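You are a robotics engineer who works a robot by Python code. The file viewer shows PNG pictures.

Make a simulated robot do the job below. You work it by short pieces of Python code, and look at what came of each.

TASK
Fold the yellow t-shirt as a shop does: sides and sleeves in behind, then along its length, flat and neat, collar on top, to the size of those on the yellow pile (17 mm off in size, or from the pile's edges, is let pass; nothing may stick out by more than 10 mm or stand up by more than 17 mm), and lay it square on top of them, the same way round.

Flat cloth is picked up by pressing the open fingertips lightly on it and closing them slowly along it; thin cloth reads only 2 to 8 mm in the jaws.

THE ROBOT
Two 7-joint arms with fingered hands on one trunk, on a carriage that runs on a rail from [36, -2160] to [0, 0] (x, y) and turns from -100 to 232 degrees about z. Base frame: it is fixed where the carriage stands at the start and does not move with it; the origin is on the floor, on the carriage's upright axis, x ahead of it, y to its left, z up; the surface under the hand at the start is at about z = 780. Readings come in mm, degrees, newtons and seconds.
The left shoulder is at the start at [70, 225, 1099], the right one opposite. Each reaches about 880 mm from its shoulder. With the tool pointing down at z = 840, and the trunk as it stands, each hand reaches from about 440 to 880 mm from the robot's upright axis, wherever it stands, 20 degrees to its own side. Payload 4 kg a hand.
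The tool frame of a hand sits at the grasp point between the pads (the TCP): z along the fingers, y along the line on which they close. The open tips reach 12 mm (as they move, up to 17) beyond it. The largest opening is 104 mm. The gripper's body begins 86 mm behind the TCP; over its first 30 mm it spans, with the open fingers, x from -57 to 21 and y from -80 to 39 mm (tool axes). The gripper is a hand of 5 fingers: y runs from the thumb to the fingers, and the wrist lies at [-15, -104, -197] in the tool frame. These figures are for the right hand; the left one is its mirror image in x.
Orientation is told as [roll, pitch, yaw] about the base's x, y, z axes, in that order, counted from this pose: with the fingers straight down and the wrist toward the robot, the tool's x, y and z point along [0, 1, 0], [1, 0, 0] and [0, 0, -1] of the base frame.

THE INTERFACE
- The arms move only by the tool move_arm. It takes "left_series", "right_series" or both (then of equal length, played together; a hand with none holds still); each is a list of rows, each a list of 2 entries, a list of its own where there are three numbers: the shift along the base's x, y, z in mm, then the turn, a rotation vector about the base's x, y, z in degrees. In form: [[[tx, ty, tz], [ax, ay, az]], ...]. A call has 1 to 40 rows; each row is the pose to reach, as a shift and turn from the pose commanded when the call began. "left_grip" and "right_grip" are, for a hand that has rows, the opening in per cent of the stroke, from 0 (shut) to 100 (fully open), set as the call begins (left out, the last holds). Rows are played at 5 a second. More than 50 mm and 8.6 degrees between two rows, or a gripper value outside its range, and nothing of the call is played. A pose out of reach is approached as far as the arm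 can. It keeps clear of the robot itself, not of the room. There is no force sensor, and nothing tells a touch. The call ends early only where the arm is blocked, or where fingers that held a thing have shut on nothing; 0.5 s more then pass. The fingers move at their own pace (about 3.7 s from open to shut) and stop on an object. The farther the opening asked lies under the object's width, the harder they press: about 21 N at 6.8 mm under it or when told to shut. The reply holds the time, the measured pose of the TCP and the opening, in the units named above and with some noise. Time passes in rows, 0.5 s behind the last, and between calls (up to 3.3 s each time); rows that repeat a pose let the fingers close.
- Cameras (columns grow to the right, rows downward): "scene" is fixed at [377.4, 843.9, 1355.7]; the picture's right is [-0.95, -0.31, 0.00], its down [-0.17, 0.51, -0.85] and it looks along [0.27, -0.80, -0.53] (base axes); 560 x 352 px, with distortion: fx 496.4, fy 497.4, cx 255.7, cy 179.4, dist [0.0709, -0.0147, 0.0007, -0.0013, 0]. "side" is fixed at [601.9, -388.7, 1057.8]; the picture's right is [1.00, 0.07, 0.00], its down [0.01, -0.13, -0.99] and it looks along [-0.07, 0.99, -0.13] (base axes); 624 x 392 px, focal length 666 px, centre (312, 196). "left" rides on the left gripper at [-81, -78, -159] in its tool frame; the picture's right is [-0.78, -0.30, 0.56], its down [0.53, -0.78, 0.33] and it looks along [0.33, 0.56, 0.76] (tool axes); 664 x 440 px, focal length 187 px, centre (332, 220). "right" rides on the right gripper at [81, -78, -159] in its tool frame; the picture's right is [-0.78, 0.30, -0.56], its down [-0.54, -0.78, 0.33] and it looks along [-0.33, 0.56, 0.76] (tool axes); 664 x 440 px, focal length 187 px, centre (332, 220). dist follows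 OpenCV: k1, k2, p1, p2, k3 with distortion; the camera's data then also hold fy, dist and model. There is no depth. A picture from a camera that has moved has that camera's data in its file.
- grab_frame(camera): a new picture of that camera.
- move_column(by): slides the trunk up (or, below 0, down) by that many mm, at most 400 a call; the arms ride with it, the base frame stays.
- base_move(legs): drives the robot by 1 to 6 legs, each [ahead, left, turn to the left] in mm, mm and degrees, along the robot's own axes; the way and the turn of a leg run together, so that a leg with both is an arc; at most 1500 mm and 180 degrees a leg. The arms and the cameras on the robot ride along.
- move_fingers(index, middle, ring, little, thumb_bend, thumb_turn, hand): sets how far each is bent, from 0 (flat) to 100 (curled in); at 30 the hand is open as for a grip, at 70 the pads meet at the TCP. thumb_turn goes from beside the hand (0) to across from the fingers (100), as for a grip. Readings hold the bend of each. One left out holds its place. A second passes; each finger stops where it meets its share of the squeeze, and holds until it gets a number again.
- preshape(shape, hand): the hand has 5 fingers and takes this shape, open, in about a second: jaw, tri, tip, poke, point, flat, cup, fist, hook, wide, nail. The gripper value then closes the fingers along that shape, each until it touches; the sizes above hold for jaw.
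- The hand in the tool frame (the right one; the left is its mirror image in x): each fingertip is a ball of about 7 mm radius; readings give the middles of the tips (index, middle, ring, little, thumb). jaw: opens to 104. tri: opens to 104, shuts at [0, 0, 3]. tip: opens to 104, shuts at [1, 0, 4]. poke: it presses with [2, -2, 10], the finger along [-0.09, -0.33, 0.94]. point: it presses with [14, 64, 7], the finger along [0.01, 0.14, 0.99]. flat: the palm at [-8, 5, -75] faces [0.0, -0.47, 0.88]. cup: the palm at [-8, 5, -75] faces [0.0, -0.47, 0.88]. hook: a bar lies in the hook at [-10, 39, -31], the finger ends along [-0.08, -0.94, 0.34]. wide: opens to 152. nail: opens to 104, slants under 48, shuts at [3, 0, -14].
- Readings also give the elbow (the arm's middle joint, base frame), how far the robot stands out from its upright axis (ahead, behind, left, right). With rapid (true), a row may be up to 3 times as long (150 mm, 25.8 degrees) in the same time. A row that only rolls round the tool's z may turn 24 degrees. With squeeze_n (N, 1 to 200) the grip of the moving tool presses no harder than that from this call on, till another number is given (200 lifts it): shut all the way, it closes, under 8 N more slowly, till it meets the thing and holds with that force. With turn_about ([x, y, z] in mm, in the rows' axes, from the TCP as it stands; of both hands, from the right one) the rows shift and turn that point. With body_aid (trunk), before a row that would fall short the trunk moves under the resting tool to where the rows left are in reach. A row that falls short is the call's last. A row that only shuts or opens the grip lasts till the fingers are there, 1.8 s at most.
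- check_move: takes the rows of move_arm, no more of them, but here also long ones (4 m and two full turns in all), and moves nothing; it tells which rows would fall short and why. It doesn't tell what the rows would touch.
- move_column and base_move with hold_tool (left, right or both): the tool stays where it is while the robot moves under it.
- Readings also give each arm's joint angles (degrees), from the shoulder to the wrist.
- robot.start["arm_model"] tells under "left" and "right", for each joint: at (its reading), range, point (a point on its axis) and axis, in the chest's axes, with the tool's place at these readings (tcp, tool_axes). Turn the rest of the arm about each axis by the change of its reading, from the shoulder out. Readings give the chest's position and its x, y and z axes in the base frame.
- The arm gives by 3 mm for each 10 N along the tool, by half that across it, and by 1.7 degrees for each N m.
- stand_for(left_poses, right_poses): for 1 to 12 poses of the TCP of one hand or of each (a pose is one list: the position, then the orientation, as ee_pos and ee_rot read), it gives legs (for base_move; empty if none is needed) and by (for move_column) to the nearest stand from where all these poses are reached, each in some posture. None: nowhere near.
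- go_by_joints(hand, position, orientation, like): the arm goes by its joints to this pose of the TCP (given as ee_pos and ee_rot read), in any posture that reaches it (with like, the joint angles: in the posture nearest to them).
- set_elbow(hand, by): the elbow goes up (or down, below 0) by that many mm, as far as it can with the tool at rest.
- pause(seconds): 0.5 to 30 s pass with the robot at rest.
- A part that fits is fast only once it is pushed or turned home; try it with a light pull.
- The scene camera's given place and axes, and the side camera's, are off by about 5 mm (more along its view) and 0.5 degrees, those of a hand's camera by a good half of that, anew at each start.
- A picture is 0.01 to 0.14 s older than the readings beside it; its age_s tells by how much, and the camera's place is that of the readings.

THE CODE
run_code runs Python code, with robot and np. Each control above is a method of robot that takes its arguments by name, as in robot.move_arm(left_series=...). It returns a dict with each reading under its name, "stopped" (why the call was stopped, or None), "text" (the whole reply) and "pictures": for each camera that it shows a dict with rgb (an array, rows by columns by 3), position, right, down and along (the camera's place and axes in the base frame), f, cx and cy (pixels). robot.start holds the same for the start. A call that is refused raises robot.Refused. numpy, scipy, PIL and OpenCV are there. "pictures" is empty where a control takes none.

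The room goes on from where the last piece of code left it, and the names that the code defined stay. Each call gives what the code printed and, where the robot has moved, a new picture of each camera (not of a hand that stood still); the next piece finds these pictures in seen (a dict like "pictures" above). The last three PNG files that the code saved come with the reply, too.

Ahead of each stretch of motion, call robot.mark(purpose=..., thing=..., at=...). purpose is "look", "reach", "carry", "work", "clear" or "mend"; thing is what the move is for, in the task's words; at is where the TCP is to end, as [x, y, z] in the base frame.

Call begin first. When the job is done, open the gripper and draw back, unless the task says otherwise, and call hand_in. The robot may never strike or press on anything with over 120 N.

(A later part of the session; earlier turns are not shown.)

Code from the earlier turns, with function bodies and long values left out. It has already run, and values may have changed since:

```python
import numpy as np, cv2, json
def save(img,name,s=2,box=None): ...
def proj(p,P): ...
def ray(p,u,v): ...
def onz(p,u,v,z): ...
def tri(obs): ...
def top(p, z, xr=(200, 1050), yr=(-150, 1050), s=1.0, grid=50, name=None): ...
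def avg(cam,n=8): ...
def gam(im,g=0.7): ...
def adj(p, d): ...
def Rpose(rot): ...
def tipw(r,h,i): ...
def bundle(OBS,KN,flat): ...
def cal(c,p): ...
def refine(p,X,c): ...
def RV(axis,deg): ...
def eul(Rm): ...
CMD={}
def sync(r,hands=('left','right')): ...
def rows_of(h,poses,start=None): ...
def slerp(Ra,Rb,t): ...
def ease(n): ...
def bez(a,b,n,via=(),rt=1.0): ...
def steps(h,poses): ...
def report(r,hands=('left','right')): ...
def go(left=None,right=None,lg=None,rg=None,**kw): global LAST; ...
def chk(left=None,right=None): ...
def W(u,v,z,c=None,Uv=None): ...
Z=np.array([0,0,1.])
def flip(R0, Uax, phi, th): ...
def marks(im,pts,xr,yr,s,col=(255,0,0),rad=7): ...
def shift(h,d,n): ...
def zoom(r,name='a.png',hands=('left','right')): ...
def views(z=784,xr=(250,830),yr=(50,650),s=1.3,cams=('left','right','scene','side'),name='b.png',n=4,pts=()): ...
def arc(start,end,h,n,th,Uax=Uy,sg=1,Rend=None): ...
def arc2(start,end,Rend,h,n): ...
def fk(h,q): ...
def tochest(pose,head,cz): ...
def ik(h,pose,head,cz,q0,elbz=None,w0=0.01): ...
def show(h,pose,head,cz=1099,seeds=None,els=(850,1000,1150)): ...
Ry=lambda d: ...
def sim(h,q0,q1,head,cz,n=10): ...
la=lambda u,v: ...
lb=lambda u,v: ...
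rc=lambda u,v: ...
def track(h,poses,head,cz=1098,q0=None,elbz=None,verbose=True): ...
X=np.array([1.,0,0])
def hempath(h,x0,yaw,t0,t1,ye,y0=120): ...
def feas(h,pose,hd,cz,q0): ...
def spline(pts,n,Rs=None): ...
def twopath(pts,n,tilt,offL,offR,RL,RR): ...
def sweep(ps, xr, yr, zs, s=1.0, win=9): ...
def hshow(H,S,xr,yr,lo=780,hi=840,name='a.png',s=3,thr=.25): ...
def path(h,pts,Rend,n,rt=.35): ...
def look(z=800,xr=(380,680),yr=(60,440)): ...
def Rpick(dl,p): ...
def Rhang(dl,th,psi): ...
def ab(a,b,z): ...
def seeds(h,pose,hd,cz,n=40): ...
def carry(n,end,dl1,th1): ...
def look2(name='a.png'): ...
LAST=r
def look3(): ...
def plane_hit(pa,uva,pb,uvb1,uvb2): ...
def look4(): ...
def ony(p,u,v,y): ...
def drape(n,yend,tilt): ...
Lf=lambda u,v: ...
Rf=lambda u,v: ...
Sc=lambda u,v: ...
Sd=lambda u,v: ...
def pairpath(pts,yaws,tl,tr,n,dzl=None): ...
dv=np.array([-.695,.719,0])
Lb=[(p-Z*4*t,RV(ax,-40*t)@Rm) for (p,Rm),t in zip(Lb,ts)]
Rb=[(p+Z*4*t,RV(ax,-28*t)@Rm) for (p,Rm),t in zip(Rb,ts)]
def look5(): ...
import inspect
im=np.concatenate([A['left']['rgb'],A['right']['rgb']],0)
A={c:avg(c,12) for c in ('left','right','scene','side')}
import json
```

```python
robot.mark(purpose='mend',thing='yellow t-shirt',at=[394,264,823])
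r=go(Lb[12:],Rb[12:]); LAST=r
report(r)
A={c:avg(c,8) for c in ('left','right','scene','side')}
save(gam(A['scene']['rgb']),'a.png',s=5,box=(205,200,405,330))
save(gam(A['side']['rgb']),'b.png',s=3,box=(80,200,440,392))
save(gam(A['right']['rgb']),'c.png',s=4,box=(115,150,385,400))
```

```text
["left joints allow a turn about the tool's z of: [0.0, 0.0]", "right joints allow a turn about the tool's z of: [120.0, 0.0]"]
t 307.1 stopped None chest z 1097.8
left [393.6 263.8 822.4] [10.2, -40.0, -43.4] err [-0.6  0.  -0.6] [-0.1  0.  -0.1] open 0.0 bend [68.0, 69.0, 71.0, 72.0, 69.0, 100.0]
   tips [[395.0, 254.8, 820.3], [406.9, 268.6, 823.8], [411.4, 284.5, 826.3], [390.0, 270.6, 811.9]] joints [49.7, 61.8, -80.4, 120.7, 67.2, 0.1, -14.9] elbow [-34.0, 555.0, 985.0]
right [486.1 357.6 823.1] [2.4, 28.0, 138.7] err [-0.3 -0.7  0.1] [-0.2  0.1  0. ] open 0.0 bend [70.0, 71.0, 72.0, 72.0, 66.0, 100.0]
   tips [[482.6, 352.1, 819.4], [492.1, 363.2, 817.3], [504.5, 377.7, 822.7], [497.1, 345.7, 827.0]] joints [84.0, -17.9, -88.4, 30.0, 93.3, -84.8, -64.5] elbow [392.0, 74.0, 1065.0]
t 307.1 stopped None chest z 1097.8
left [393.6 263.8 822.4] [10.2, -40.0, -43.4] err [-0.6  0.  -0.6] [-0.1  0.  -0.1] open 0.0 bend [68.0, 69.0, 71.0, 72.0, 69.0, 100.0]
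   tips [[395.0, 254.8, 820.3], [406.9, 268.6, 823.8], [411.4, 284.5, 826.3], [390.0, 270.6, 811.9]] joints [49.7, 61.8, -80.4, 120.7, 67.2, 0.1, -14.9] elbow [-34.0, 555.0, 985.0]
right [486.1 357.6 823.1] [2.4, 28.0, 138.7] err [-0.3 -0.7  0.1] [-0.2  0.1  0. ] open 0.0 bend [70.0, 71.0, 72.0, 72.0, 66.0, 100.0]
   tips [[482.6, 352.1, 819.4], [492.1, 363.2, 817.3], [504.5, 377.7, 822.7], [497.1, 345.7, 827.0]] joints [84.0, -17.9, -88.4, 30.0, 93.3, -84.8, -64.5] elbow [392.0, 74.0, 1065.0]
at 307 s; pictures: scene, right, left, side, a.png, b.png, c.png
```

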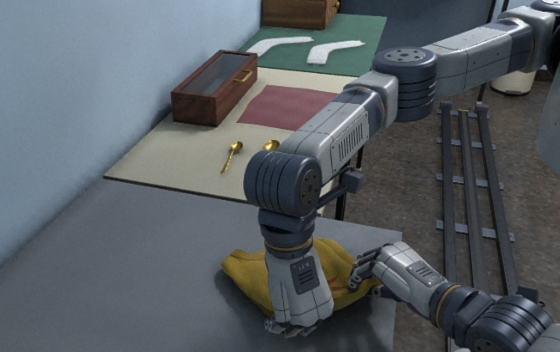

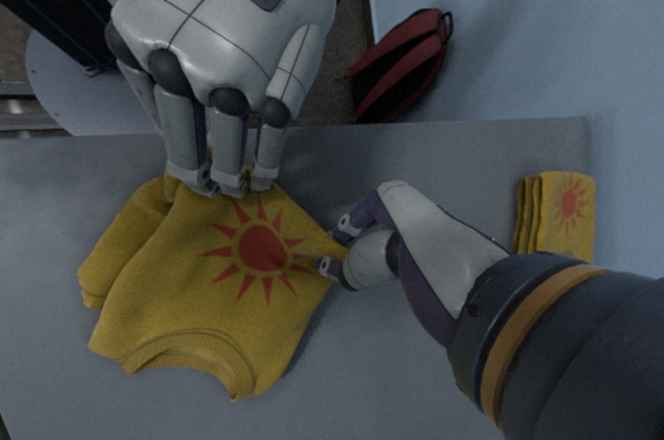

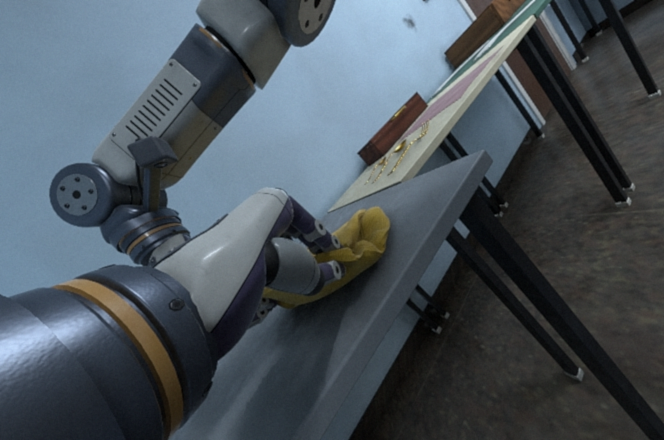

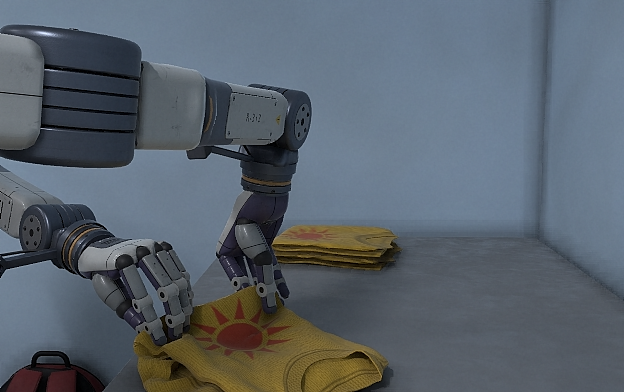

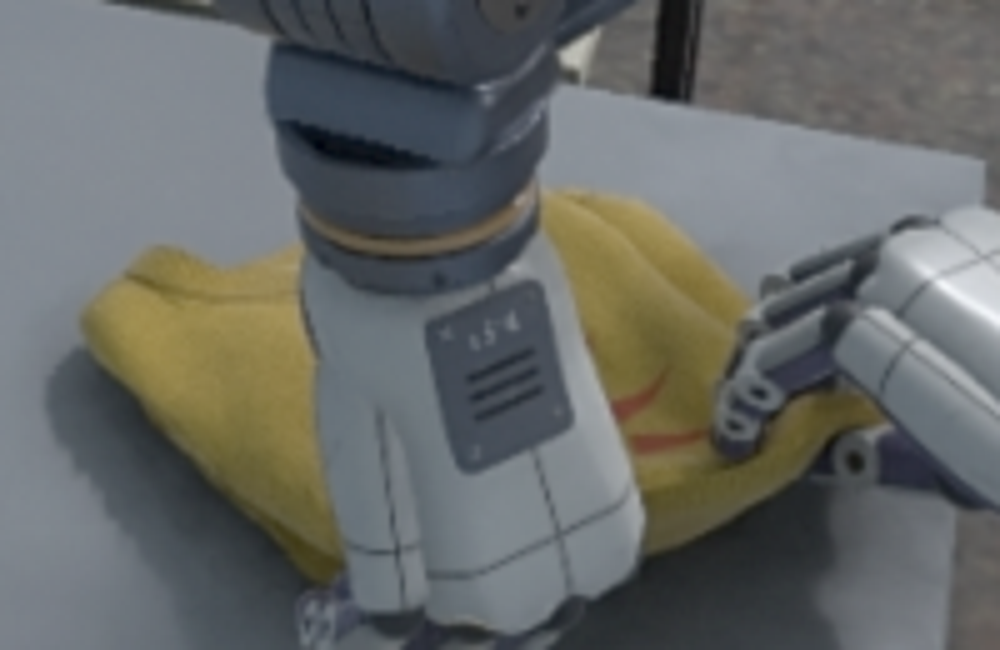

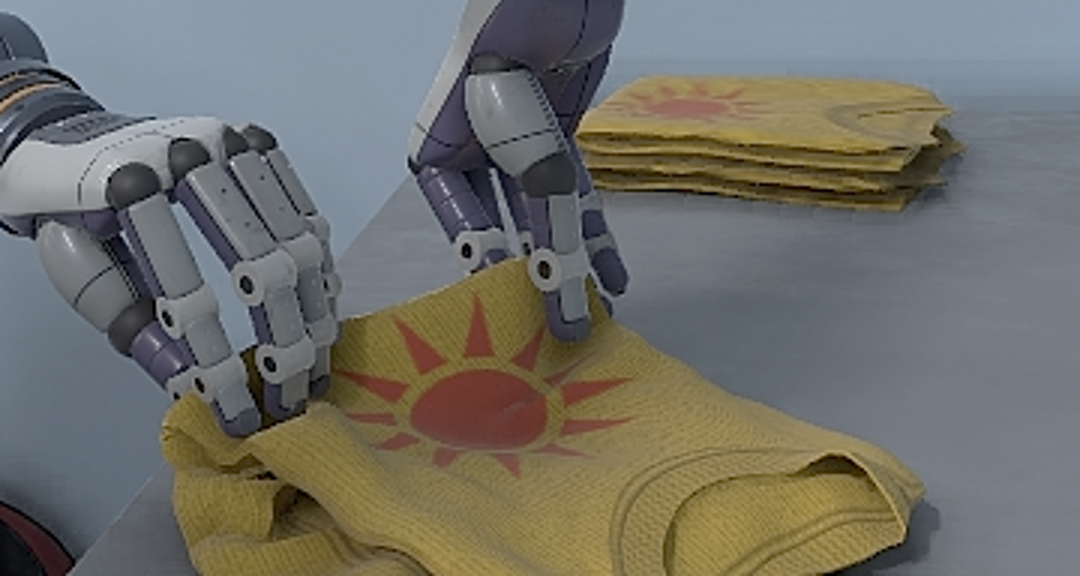

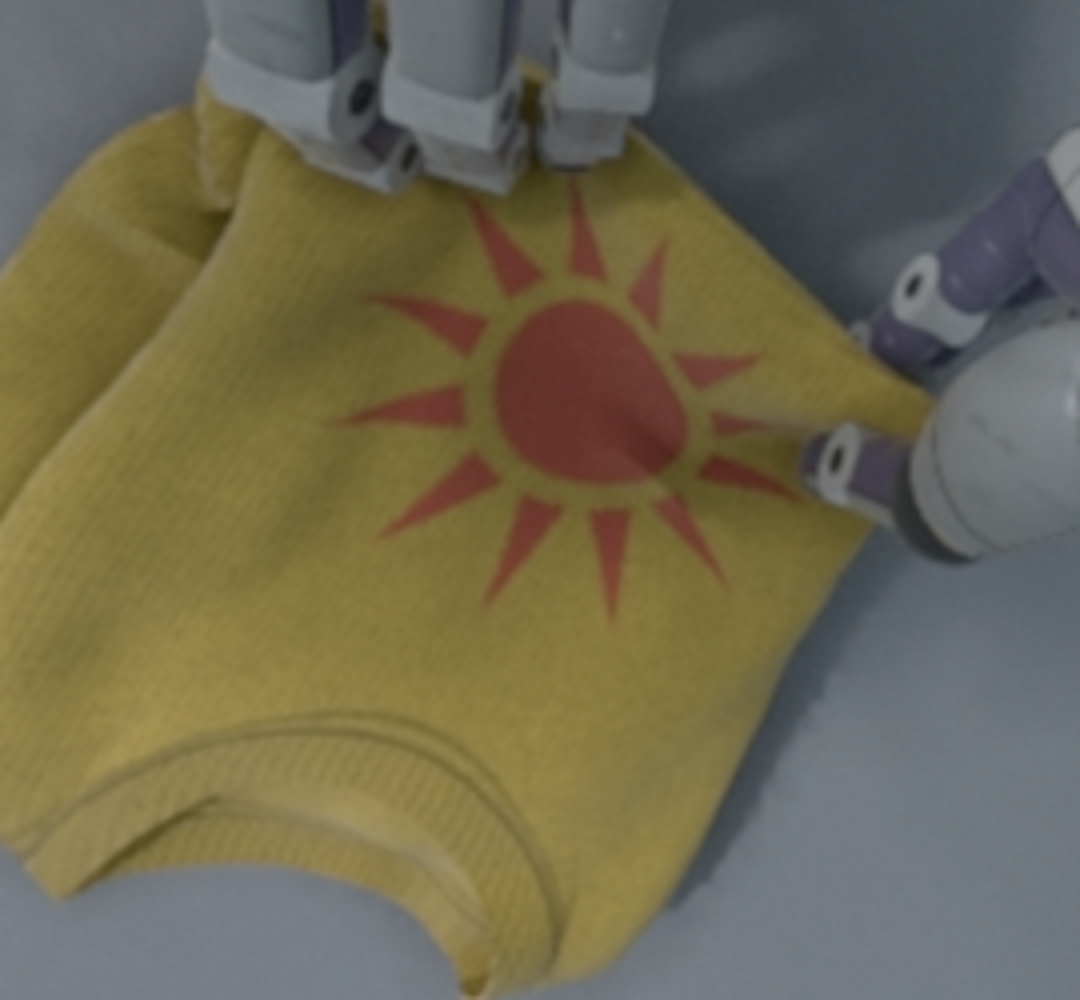

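```python
pl,Rl=CMD['left']; pr,Rr=CMD['right']
print(dv)
nv=np.array([np.cos(np.radians(44)),np.sin(np.radians(44)),0])
L1=[(pl,Rl)]*2+bez((pl,Rl),(pl+dv*45+Z*70,Rl),7,via=[pl+dv*45-Z*2])
R1=[(pr,Rr)]*2+bez((pr,Rr),(pr+dv*5+nv*35+Z*80,RV(Z,-8)@Rr),7,via=[pr+dv*22+nv*30+Z*5])
for a,b in zip(L1,R1): print(np.round(a[0]),np.round(b[0]))
print(chk(L1,R1)['text'][:600])
```

```text
[-0.695  0.719  0.   ]
[394. 264. 823.] [486. 358. 823.]
[394. 264. 823.] [486. 358. 823.]
[388. 270. 823.] [488. 365. 825.]
[381. 278. 826.] [490. 373. 830.]
[374. 285. 834.] [493. 381. 839.]
[368. 291. 846.] [497. 386. 853.]
[365. 294. 862.] [501. 388. 871.]
[363. 296. 879.] [505. 388. 889.]
[363. 296. 893.] [508. 386. 903.]
right hand would fall short: row 4, 5, 6, 7, 8, 9 (row 4: joint 2 at its end (1 is at the shoulder); short by 9.0 mm and 1.0 degrees; no clear posture reaches the last pose from here; it does with the tool turned by [29.0, -1.0, 9.0] degrees about the base axes; with body_aid the robot looks for a place from which the rows are in reach)
left fingertips at the last pose, as now bent (base frame): [[364.0, 288.0, 891.0], [377.0, 301.0, 894.0], [381.0, 317.0, 897.0], [382.0, 332.0, 909.0], [360.0, 303.0, 883.0]]
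right fingertips at the last pose, as now bent (base frame): [[503.0, 382.0, 899.0], [514.0, 391.0, 897.0], [529.0, 403.0, 902.0], [537.0, 419.0, 911.0], [518.0, 373.0, 907.0]]
right hand would fall short: row 4, 5, 6, 7, 8, 9 (row 4: joint 2 at its end (1 is at the shoulder); short by 9.0 mm and 1.0 degrees; no clear posture reaches the last pose from here; it does with the tool turned by [29.0, -1.0, 9.0] degrees about the base axes; with body_aid the robot looks for a place from which the rows are in reach)
left fingertips at the last pose, as now bent (base frame): [[364.0, 288.0, 891.0], [377.0, 301.0, 894.0], [381.0, 317.0, 897.0], [382.0, 332.0, 909.0], [360.0, 303.0, 883.0]]
right fingertips at the last pose, as now bent (base frame): [[503.0, 382.0, 899.0],
at 307 s; pictures: scene, side
```

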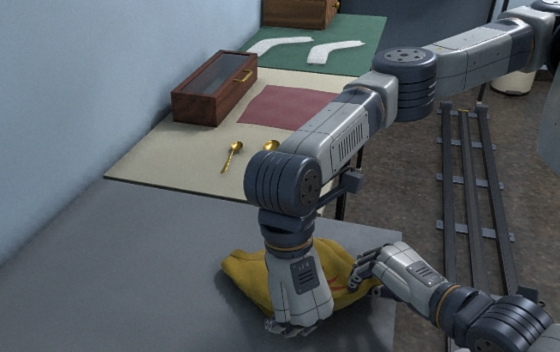

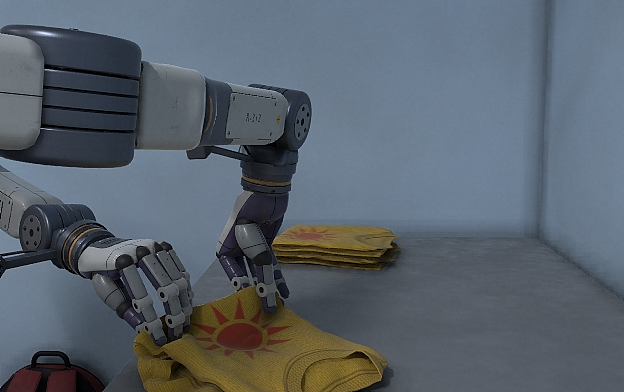

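```python
R1=[(pr,Rr)]*2+bez((pr,Rr),(pr+dv*12+nv*25+Z*80,RV(Z,-8)@RV(X,28)@Rr),7,via=[pr+dv*28+nv*18+Z*5],rt=0.8)
t=chk(L1,R1)['text']; print(t[:300])
if 'every row is in reach' in t:
    robot.mark(purpose='clear',thing='yellow t-shirt',at=list(np.round(L1[-1][0])))
    r=go(L1,R1,lg=34,rg=34); LAST=r
    A={c:avg(c,8) for c in ('left','right','scene','side')}
    save(gam(A['scene']['rgb']),'a.png',s=5,box=(205,200,405,340))
    save(gam(A['side']['rgb']),'b.png',s=3,box=(80,200,440,392))
    views(z=800,xr=(330,700),yr=(80,450),s=1.8,cams=('right','scene'),name='c.png')
```

```text
every row is in reach
left fingertips at the last pose, as now bent (base frame): [[364.0, 288.0, 891.0], [377.0, 301.0, 894.0], [381.0, 317.0, 897.0], [382.0, 332.0, 909.0], [360.0, 303.0, 883.0]]
right fingertips at the last pose, as now bent (base frame): [[492.0, 383.0, 897.0], [503.0, 391.0, 901.0], [517.0, 400.0, 912.0], [524.0, 409.0, 928.0], [505.0, 371.0, 901.0]]
every row is in reach
left fingertips at the last pose, as now bent (base frame): [[364.0, 288.0, 891.0], [377.0, 301.0, 894.0], [381.0, 317.0, 897.0], [382.0, 332.0, 909.0], [360.0, 303.0, 883.0]]
right fingertips at the last pose, as now bent (base frame): [[492.0, 383.0, 897.0], [503.0, 391.0, 90
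["left joints allow a turn about the tool's z of: [240.0, 0.0]", "right joints allow a turn about the tool's z of: [150.0, -40.0]"]
t 310.0 stopped None chest z 1098.8
left [362.9 295.7 893.1] [10.1, -40.0, -43.3] err [-0.1 -0.4  0.1] [-0.1  0.1 -0.1] open 34.6 bend [56.0, 56.0, 56.0, 56.0, 57.0, 100.0]
   tips [[375.3, 276.2, 905.4], [385.7, 290.1, 907.5], [393.3, 304.6, 912.9], [349.5, 308.1, 873.9]] joints [85.2, 72.7, -110.1, 128.3, 54.8, 6.1, 9.7] elbow [-65.0, 572.0, 1082.0]
right [495.7 384.1 903.3] [-18.8, 8.0, 124.2] err [-0.4 -0.2  0.3] [ 0.  -0.1  0.3] open 37.0 bend [56.0, 56.0, 56.0, 56.0, 56.0, 100.0]
   tips [[478.4, 402.5, 893.8], [490.7, 410.4, 900.2], [502.7, 419.8, 908.3], [511.3, 362.1, 904.1]] joints [86.4, 3.0, -82.3, 65.8, 89.1, -62.1, -44.9] elbow [466.0, -25.0, 1080.0]
at 310 s; pictures: scene, right, left, side, a.png, b.png, c.png
```

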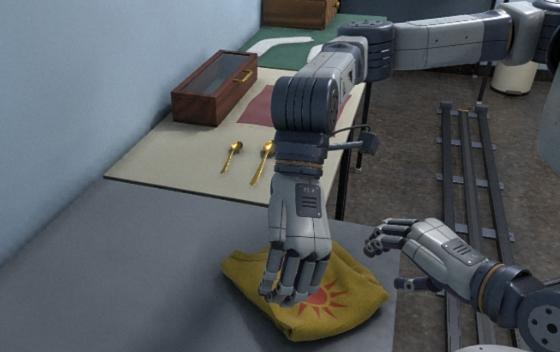

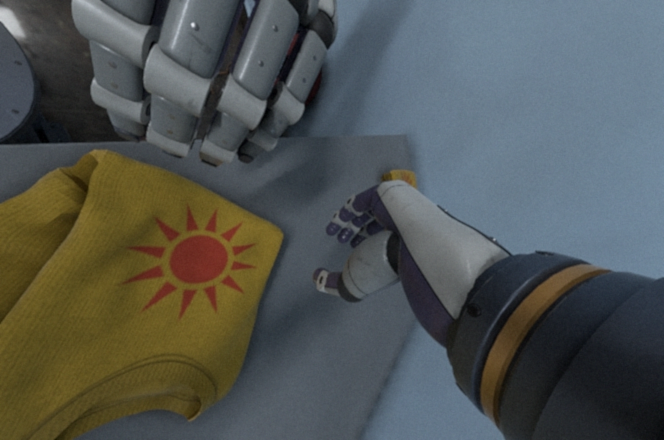

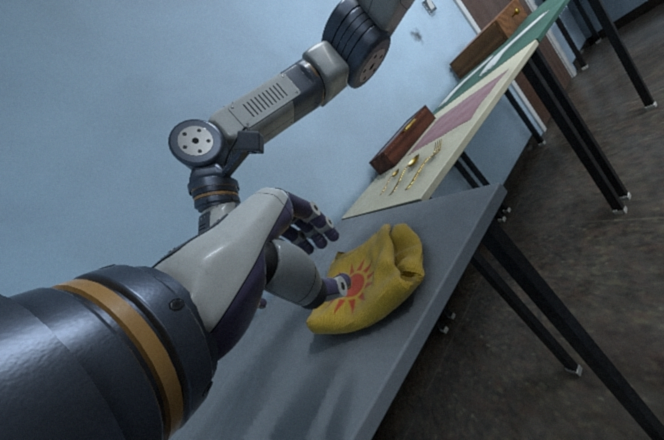

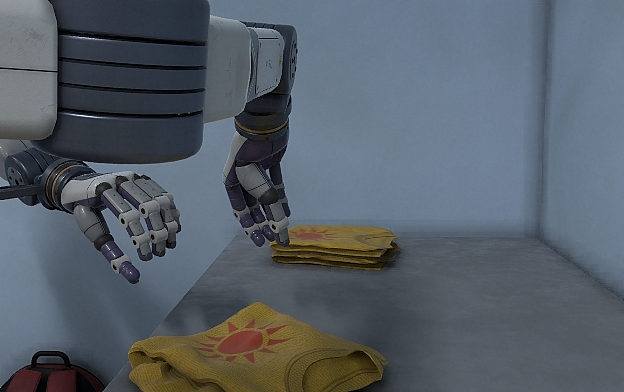

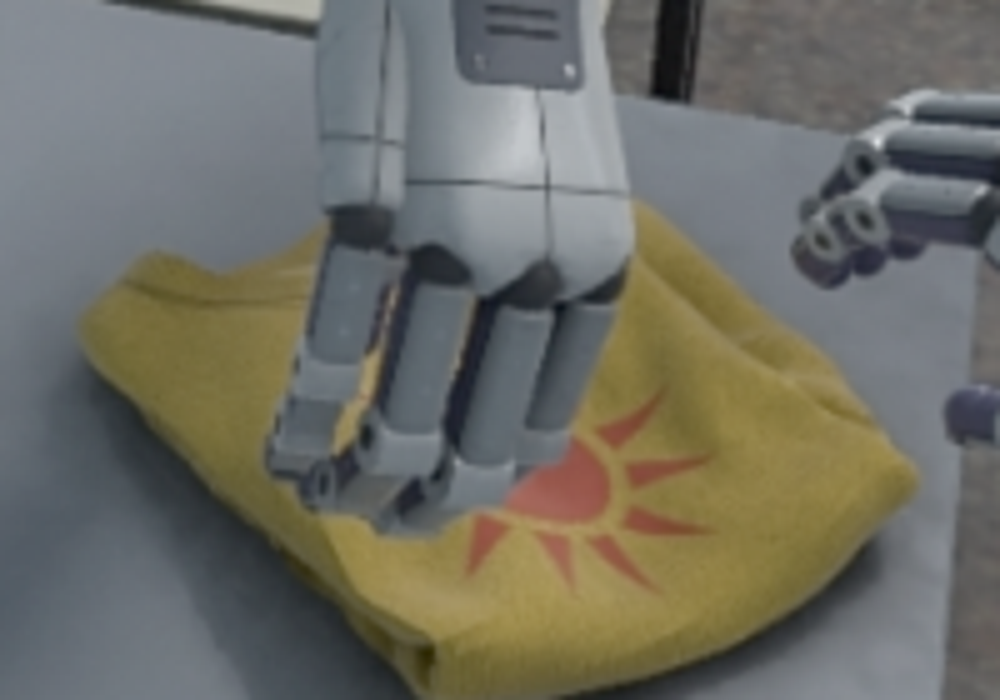

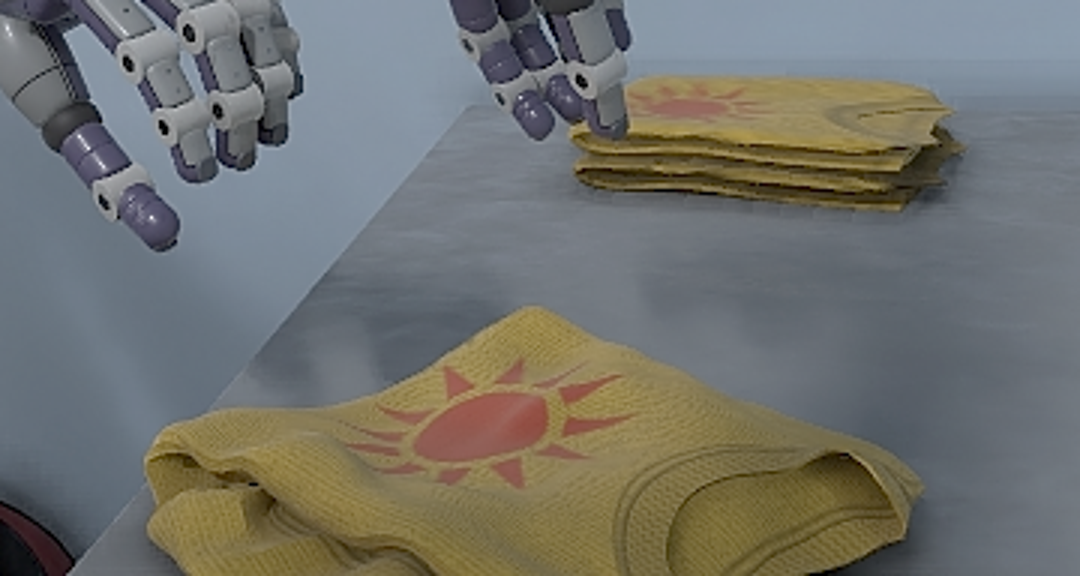

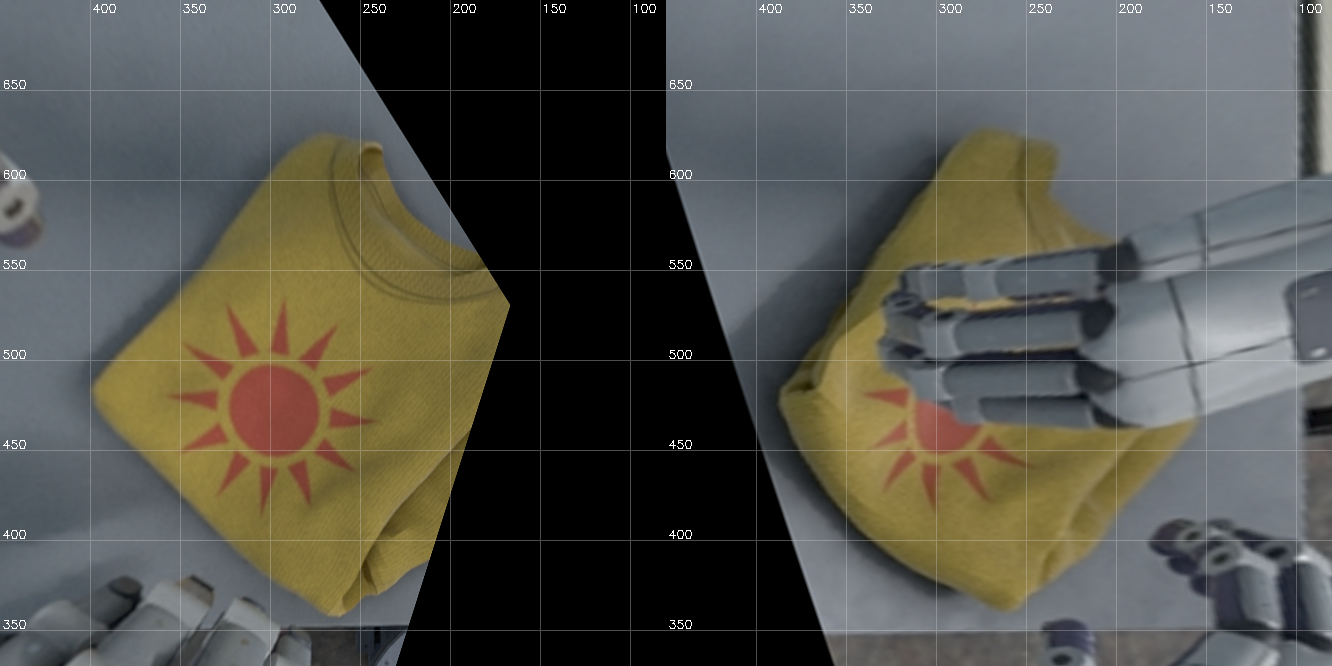

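```python
A52={c:avg(c,16) for c in ('left','right','scene','side')}
save(gam(A52['left']['rgb']),'a.png',s=7,box=(295,210,440,345))
save(gam(A52['side']['rgb']),'b.png',s=7,box=(115,320,285,392))
save(gam(A52['right']['rgb']),'c.png',s=3.3,box=(0,130,310,440))
```

```text
at 310 s; pictures: a.png, b.png, c.png
```

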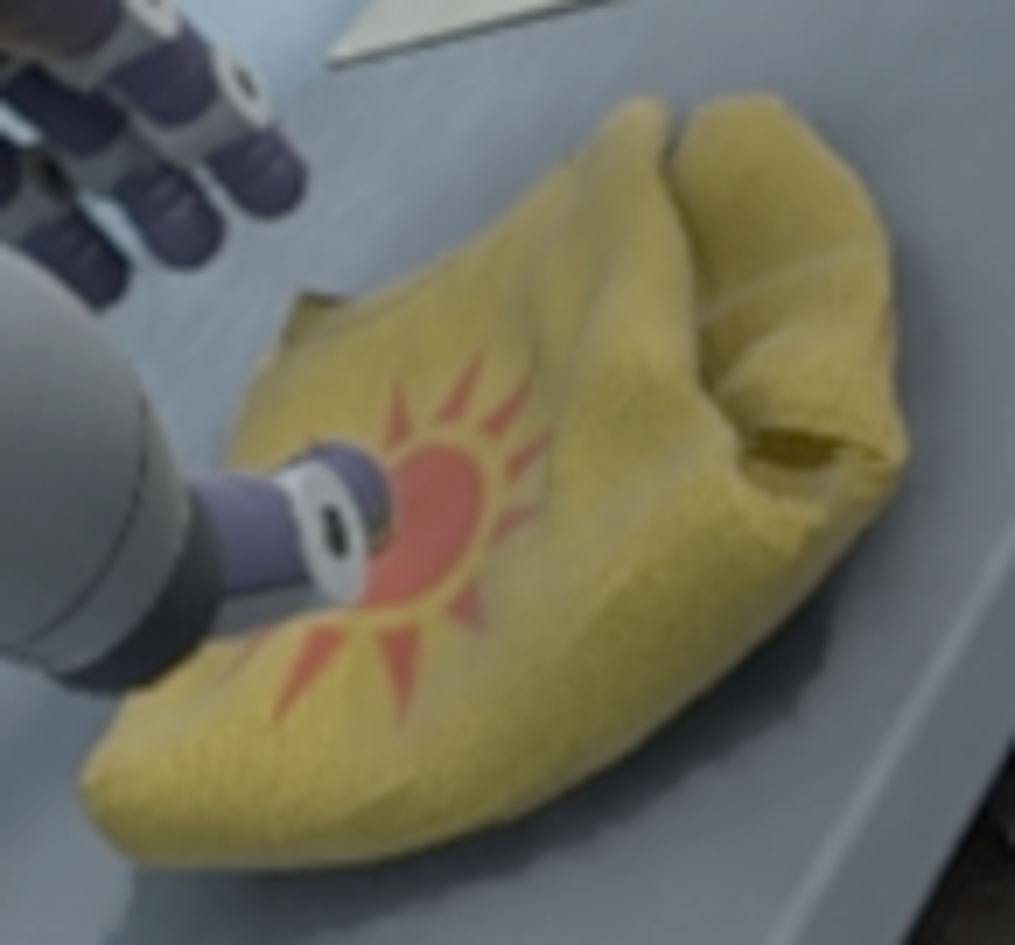

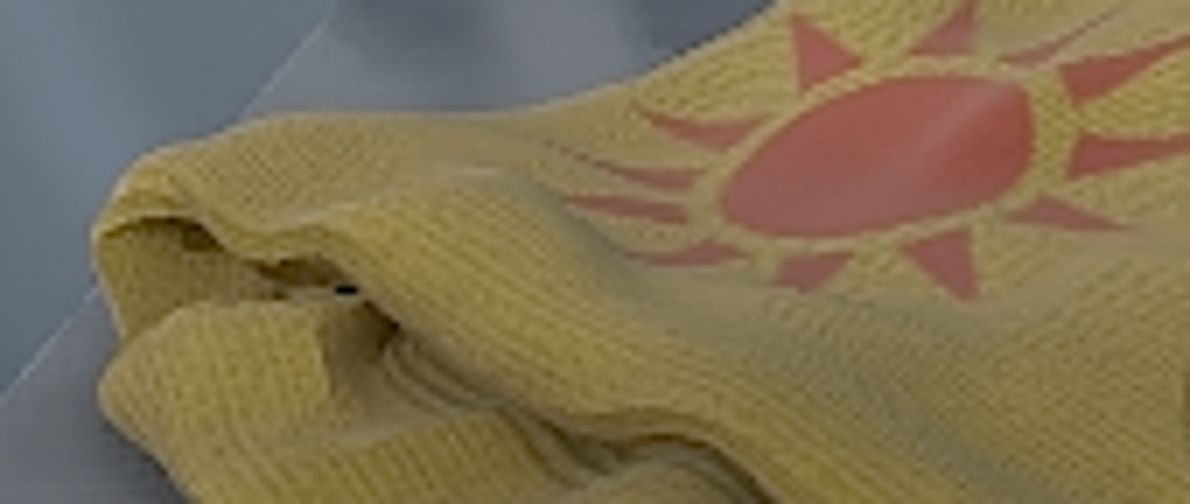

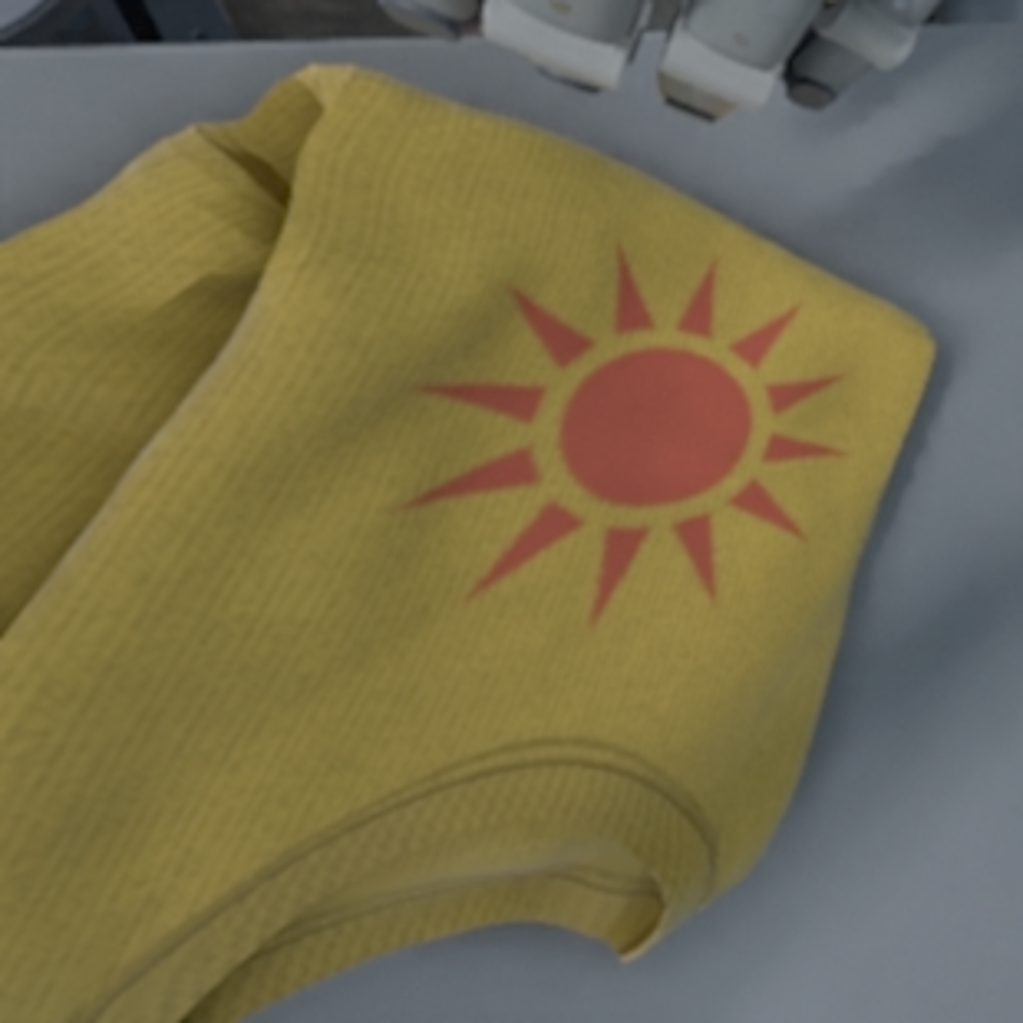

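```python
pr,Rr=CMD['right']
tgt=(np.array([530.,90,925]),Rpose([0,8,-25]))
R1=bez((pr,Rr),tgt,22,via=[np.array([560.,260,960])])
t=chk(None,R1)['text']; print(t[:300])
if 'every row is in reach' in t:
    robot.mark(purpose='mend',thing='yellow t-shirt',at=list(np.round(tgt[0])))
    r=go(None,R1); LAST=r
    A53={c:avg(c,12) for c in ('left','right','scene','side')}
    save(gam(A53['scene']['rgb']),'a.png',s=5,box=(205,210,405,350))
    views(z=797,xr=(330,700),yr=(80,450),s=1.8,cams=('right','scene'),name='c.png')
```

```text
every row is in reach
right fingertips at the last pose, as now bent (base frame): [[554.0, 85.0, 918.0], [547.0, 70.0, 918.0], [541.0, 55.0, 922.0], [538.0, 40.0, 933.0], [506.0, 101.0, 926.0]]
every row is in reach
right fingertips at the last pose, as now bent (base frame): [[554.0, 85.0, 918.0], [547.0, 70.0, 918.0], [541.0, 55.0, 922.0], [538.0, 40.0, 933.0], [506.0, 101.0, 926.0]]
["right joints allow a turn about the tool's z of: [90.0, -270.0]"]
t 314.9 stopped None chest z 1098.0
right [529.5  89.3 925.1] [0.2, 7.8, -24.7] err [-0.5 -0.7  0.1] [ 0.1 -0.3  0.3] open 37.0 bend [56.0, 56.0, 56.0, 56.0, 56.0, 100.0]
   tips [[554.8, 84.0, 917.3], [547.1, 70.0, 918.6], [540.3, 54.4, 921.4], [505.2, 100.9, 925.8]] joints [101.5, 34.7, -97.3, 111.0, 74.5, -102.8, 123.7] elbow [494.0, -210.0, 1154.0]
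at 315 s; pictures: scene, right, side, a.png, c.png
```

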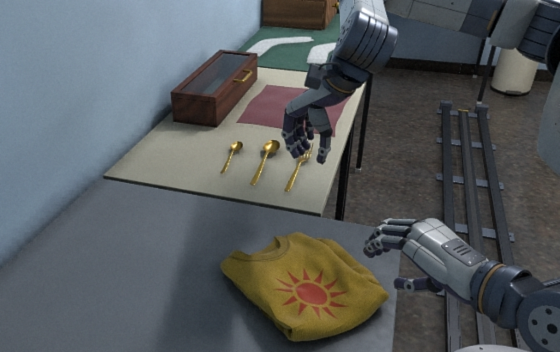

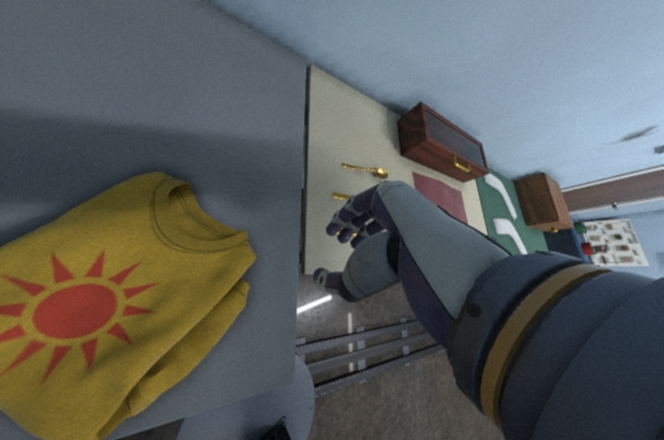

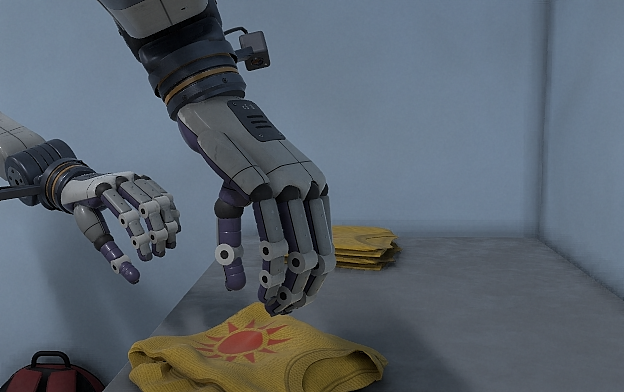

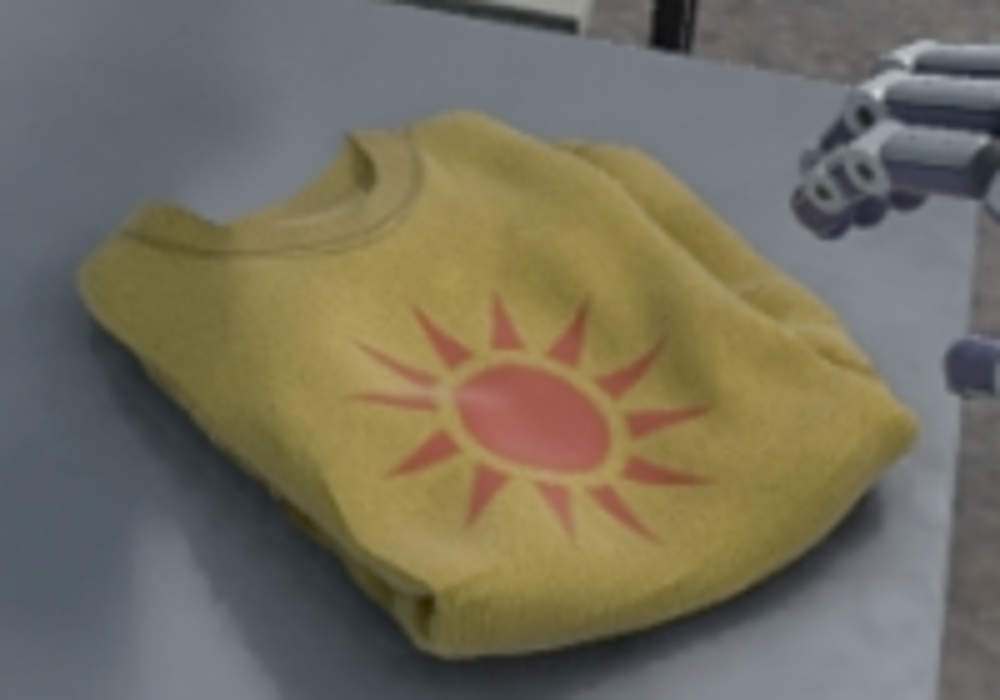

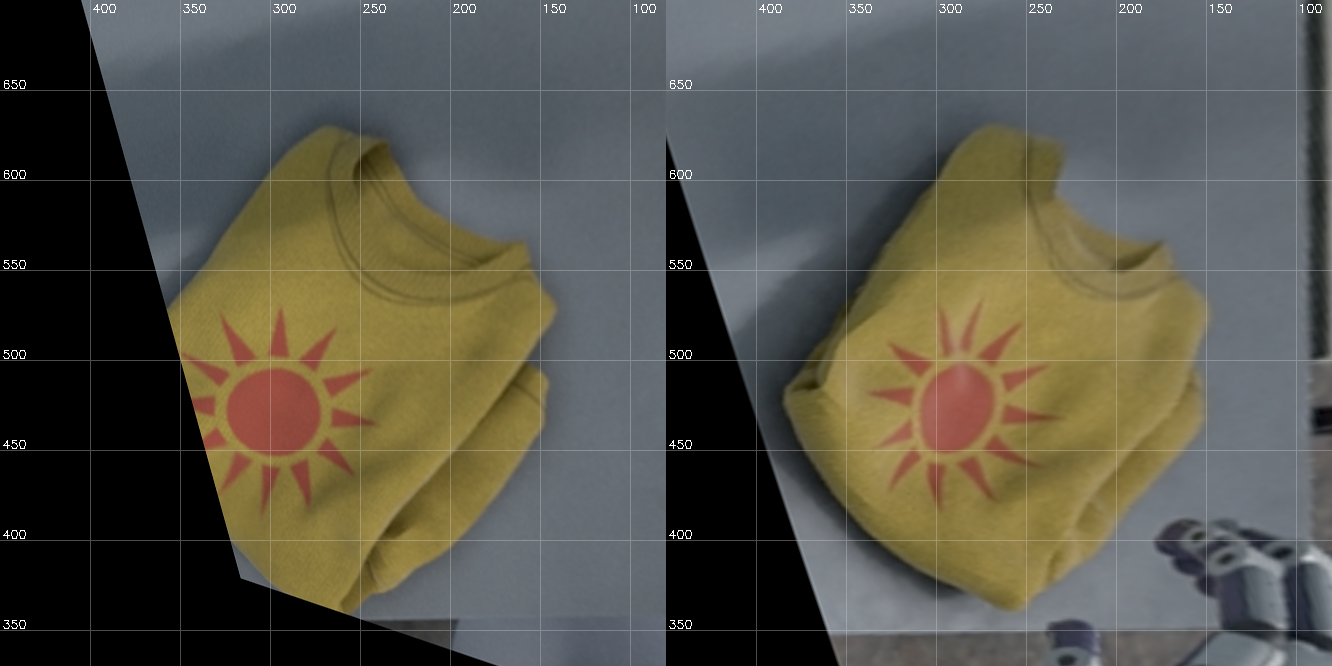

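```python
xr=(340,660); yr=(120,420)
H,S=sweep([A52['right'],A53['right'],A53['scene']],xr,yr,np.arange(778,836,1.0),s=1.0,win=11)
hshow(H,S,xr,yr,lo=780,hi=830,name='a.png',s=3)
H2,S2=sweep([A52['right'],A53['right']],xr,yr,np.arange(778,836,1.0),s=1.0,win=11)
hshow(H2,S2,xr,yr,lo=780,hi=830,name='b.png',s=3)
import cv2
def rtop(p,z,c,az,ar=(-150,150),br=(-140,140),s=3,grid=20):
    u=np.array([np.cos(np.radians(az)),np.sin(np.radians(az)),0]); v=np.cross(Z,u)
    aa=np.arange(ar[1],ar[0],-1/s); bb=np.arange(br[1],br[0],-1/s)
    Aa,Bb=np.meshgrid(aa,bb,indexing='ij')
    P=np.array([c[0],c[1],z])+Aa[...,None]*u+Bb[...,None]*v
    uv=np.asarray(proj(p,P.reshape(-1,3)))
    if uv.shape[0]==2: uv=uv.T
    uv=uv[:,:2].reshape(Aa.shape+(2,)).astype(np.float32)
    im=cv2.remap(np.ascontiguousarray(gam(p['rgb'])).astype(np.uint8),uv[...,0],uv[...,1],cv2.INTER_CUBIC)
    ov=im.copy()
    for a in range(int(np.ceil(ar[0]/grid))*grid,ar[1],grid):
        yy=int((ar[1]-a)*s); cv2.line(ov,(0,yy),(im.shape[1],yy),(255,255,255),1)
    for b in range(int(np.ceil(br[0]/grid))*grid,br[1],grid):
        xx=int((br[1]-b)*s); cv2.line(ov,(xx,0),(xx,im.shape[0]),(255,255,255),1)
    im=cv2.addWeighted(im,0.8,ov,0.2,0)
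    for a in range(int(np.ceil(ar[0]/grid))*grid,ar[1],grid):
        cv2.putText(im,str(a),(2,int((ar[1]-a)*s)-2),0,0.4,(255,255,255),1)
    for b in range(int(np.ceil(br[0]/grid))*grid,br[1],grid):
        cv2.putText(im,str(b),(int((br[1]-b)*s)+2,12),0,0.4,(255,255,255),1)
    return im
c0=(500,265); az0=-41
from PIL import Image
Image.fromarray(np.concatenate([rtop(A53['right'],797,c0,az0,s=2.5),rtop(A53['scene'],790,c0,az0,s=2.5)],1)).save('c.png')
```

```text
at 315 s; pictures: a.png, b.png, c.png
```

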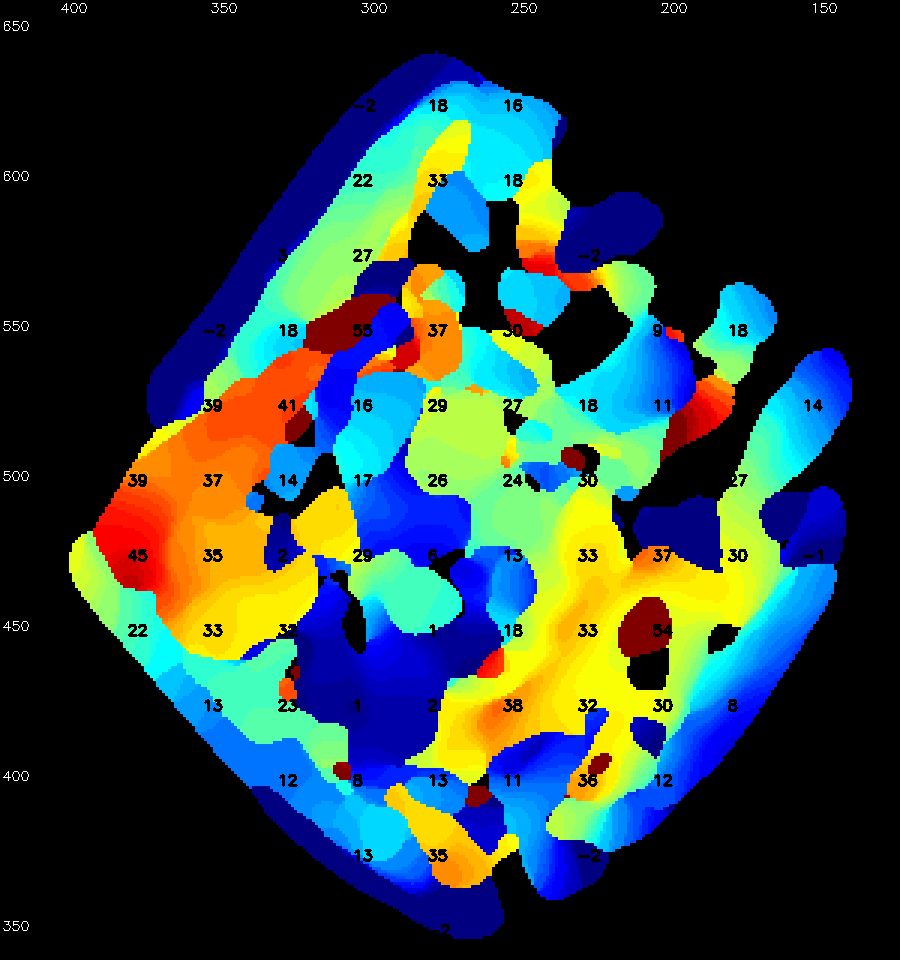

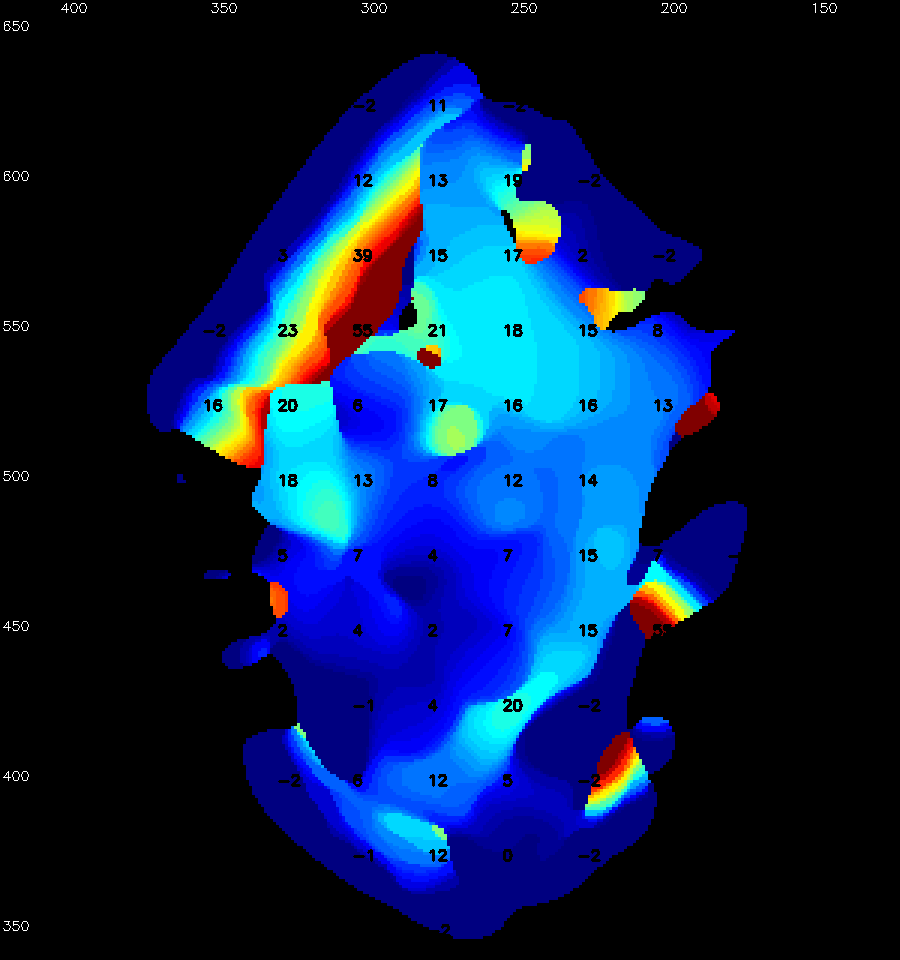

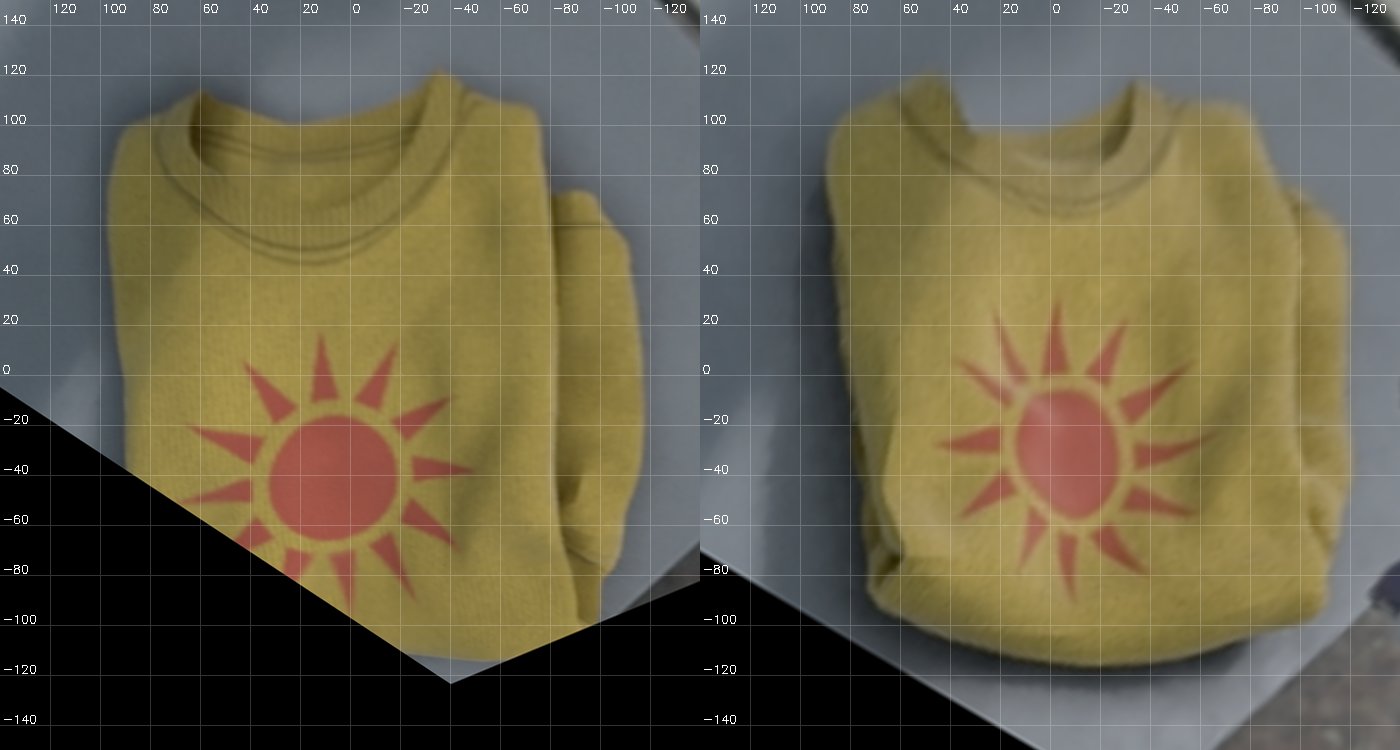

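```python
uu=np.array([np.cos(np.radians(az0)),np.sin(np.radians(az0)),0]); vv=np.cross(Z,uu)
def pk(P): 
    P=np.asarray(P,float); d=P-np.array([c0[0],c0[1],0]); return np.round([d@uu,d@vv,P[2]],1)
def kp(a,b,z): return np.array([c0[0],c0[1],z])+a*uu+b*vv
def T(name,obs):
    o=tri(obs); P=o[0] if isinstance(o,tuple) else o
    print(name,np.round(P),pk(P), o[1] if isinstance(o,tuple) else '')
T('far nose top',[(A53['side'],256.7,302.3),(A53['scene'],292.4,328.4),(A52['right'],283.3,234.5)])
T('near nose top',[(A53['side'],128.3,354),(A53['scene'],388.6,295.6),(A52['right'],93.3,150)])
print('far nose bottom',pk(onz(A53['scene'],291.4,341,784)))
for u,v in [(350,575),(305,528),(272,492)]: print('far hem edge',pk(onz(A53['scene'],205+u/5,210+v/5,786)))
save(gam(A53['right']['rgb']),'a.png',s=4,box=(0,160,280,440))
save(gam(A53['scene']['rgb']),'b.png',s=10,box=(215,255,315,348))
print(A53['right']['position'],pk(A53['right']['position']),pk(A52['right']['position']),pk(A52['left']['position']))
```

```text
far nose top [477. 387. 823.] [-97.2  76.7 822.8] [array([-1.7, -1.1]), array([-0.8,  1. ]), array([-0.7,  1.2])]
near nose top [359. 262. 803.] [-104.3  -94.9  802.5] [array([-3.8, -1.5]), array([-1. ,  0.8]), array([1.1, 3.6])]
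far nose bottom [-86.9  68.1 784. ]
far hem edge [-52.3  73.6 786. ]
far hem edge [-30.4  75.6 786. ]
far hem edge [-13.2  76.8 786. ]
[ 511.6  186.  1094.5] [  60.6  -52.  1094.5] [ -56.7  -52.2 1038.4] [-277.8 -168.7  951.2]
at 315 s; pictures: a.png, b.png
```

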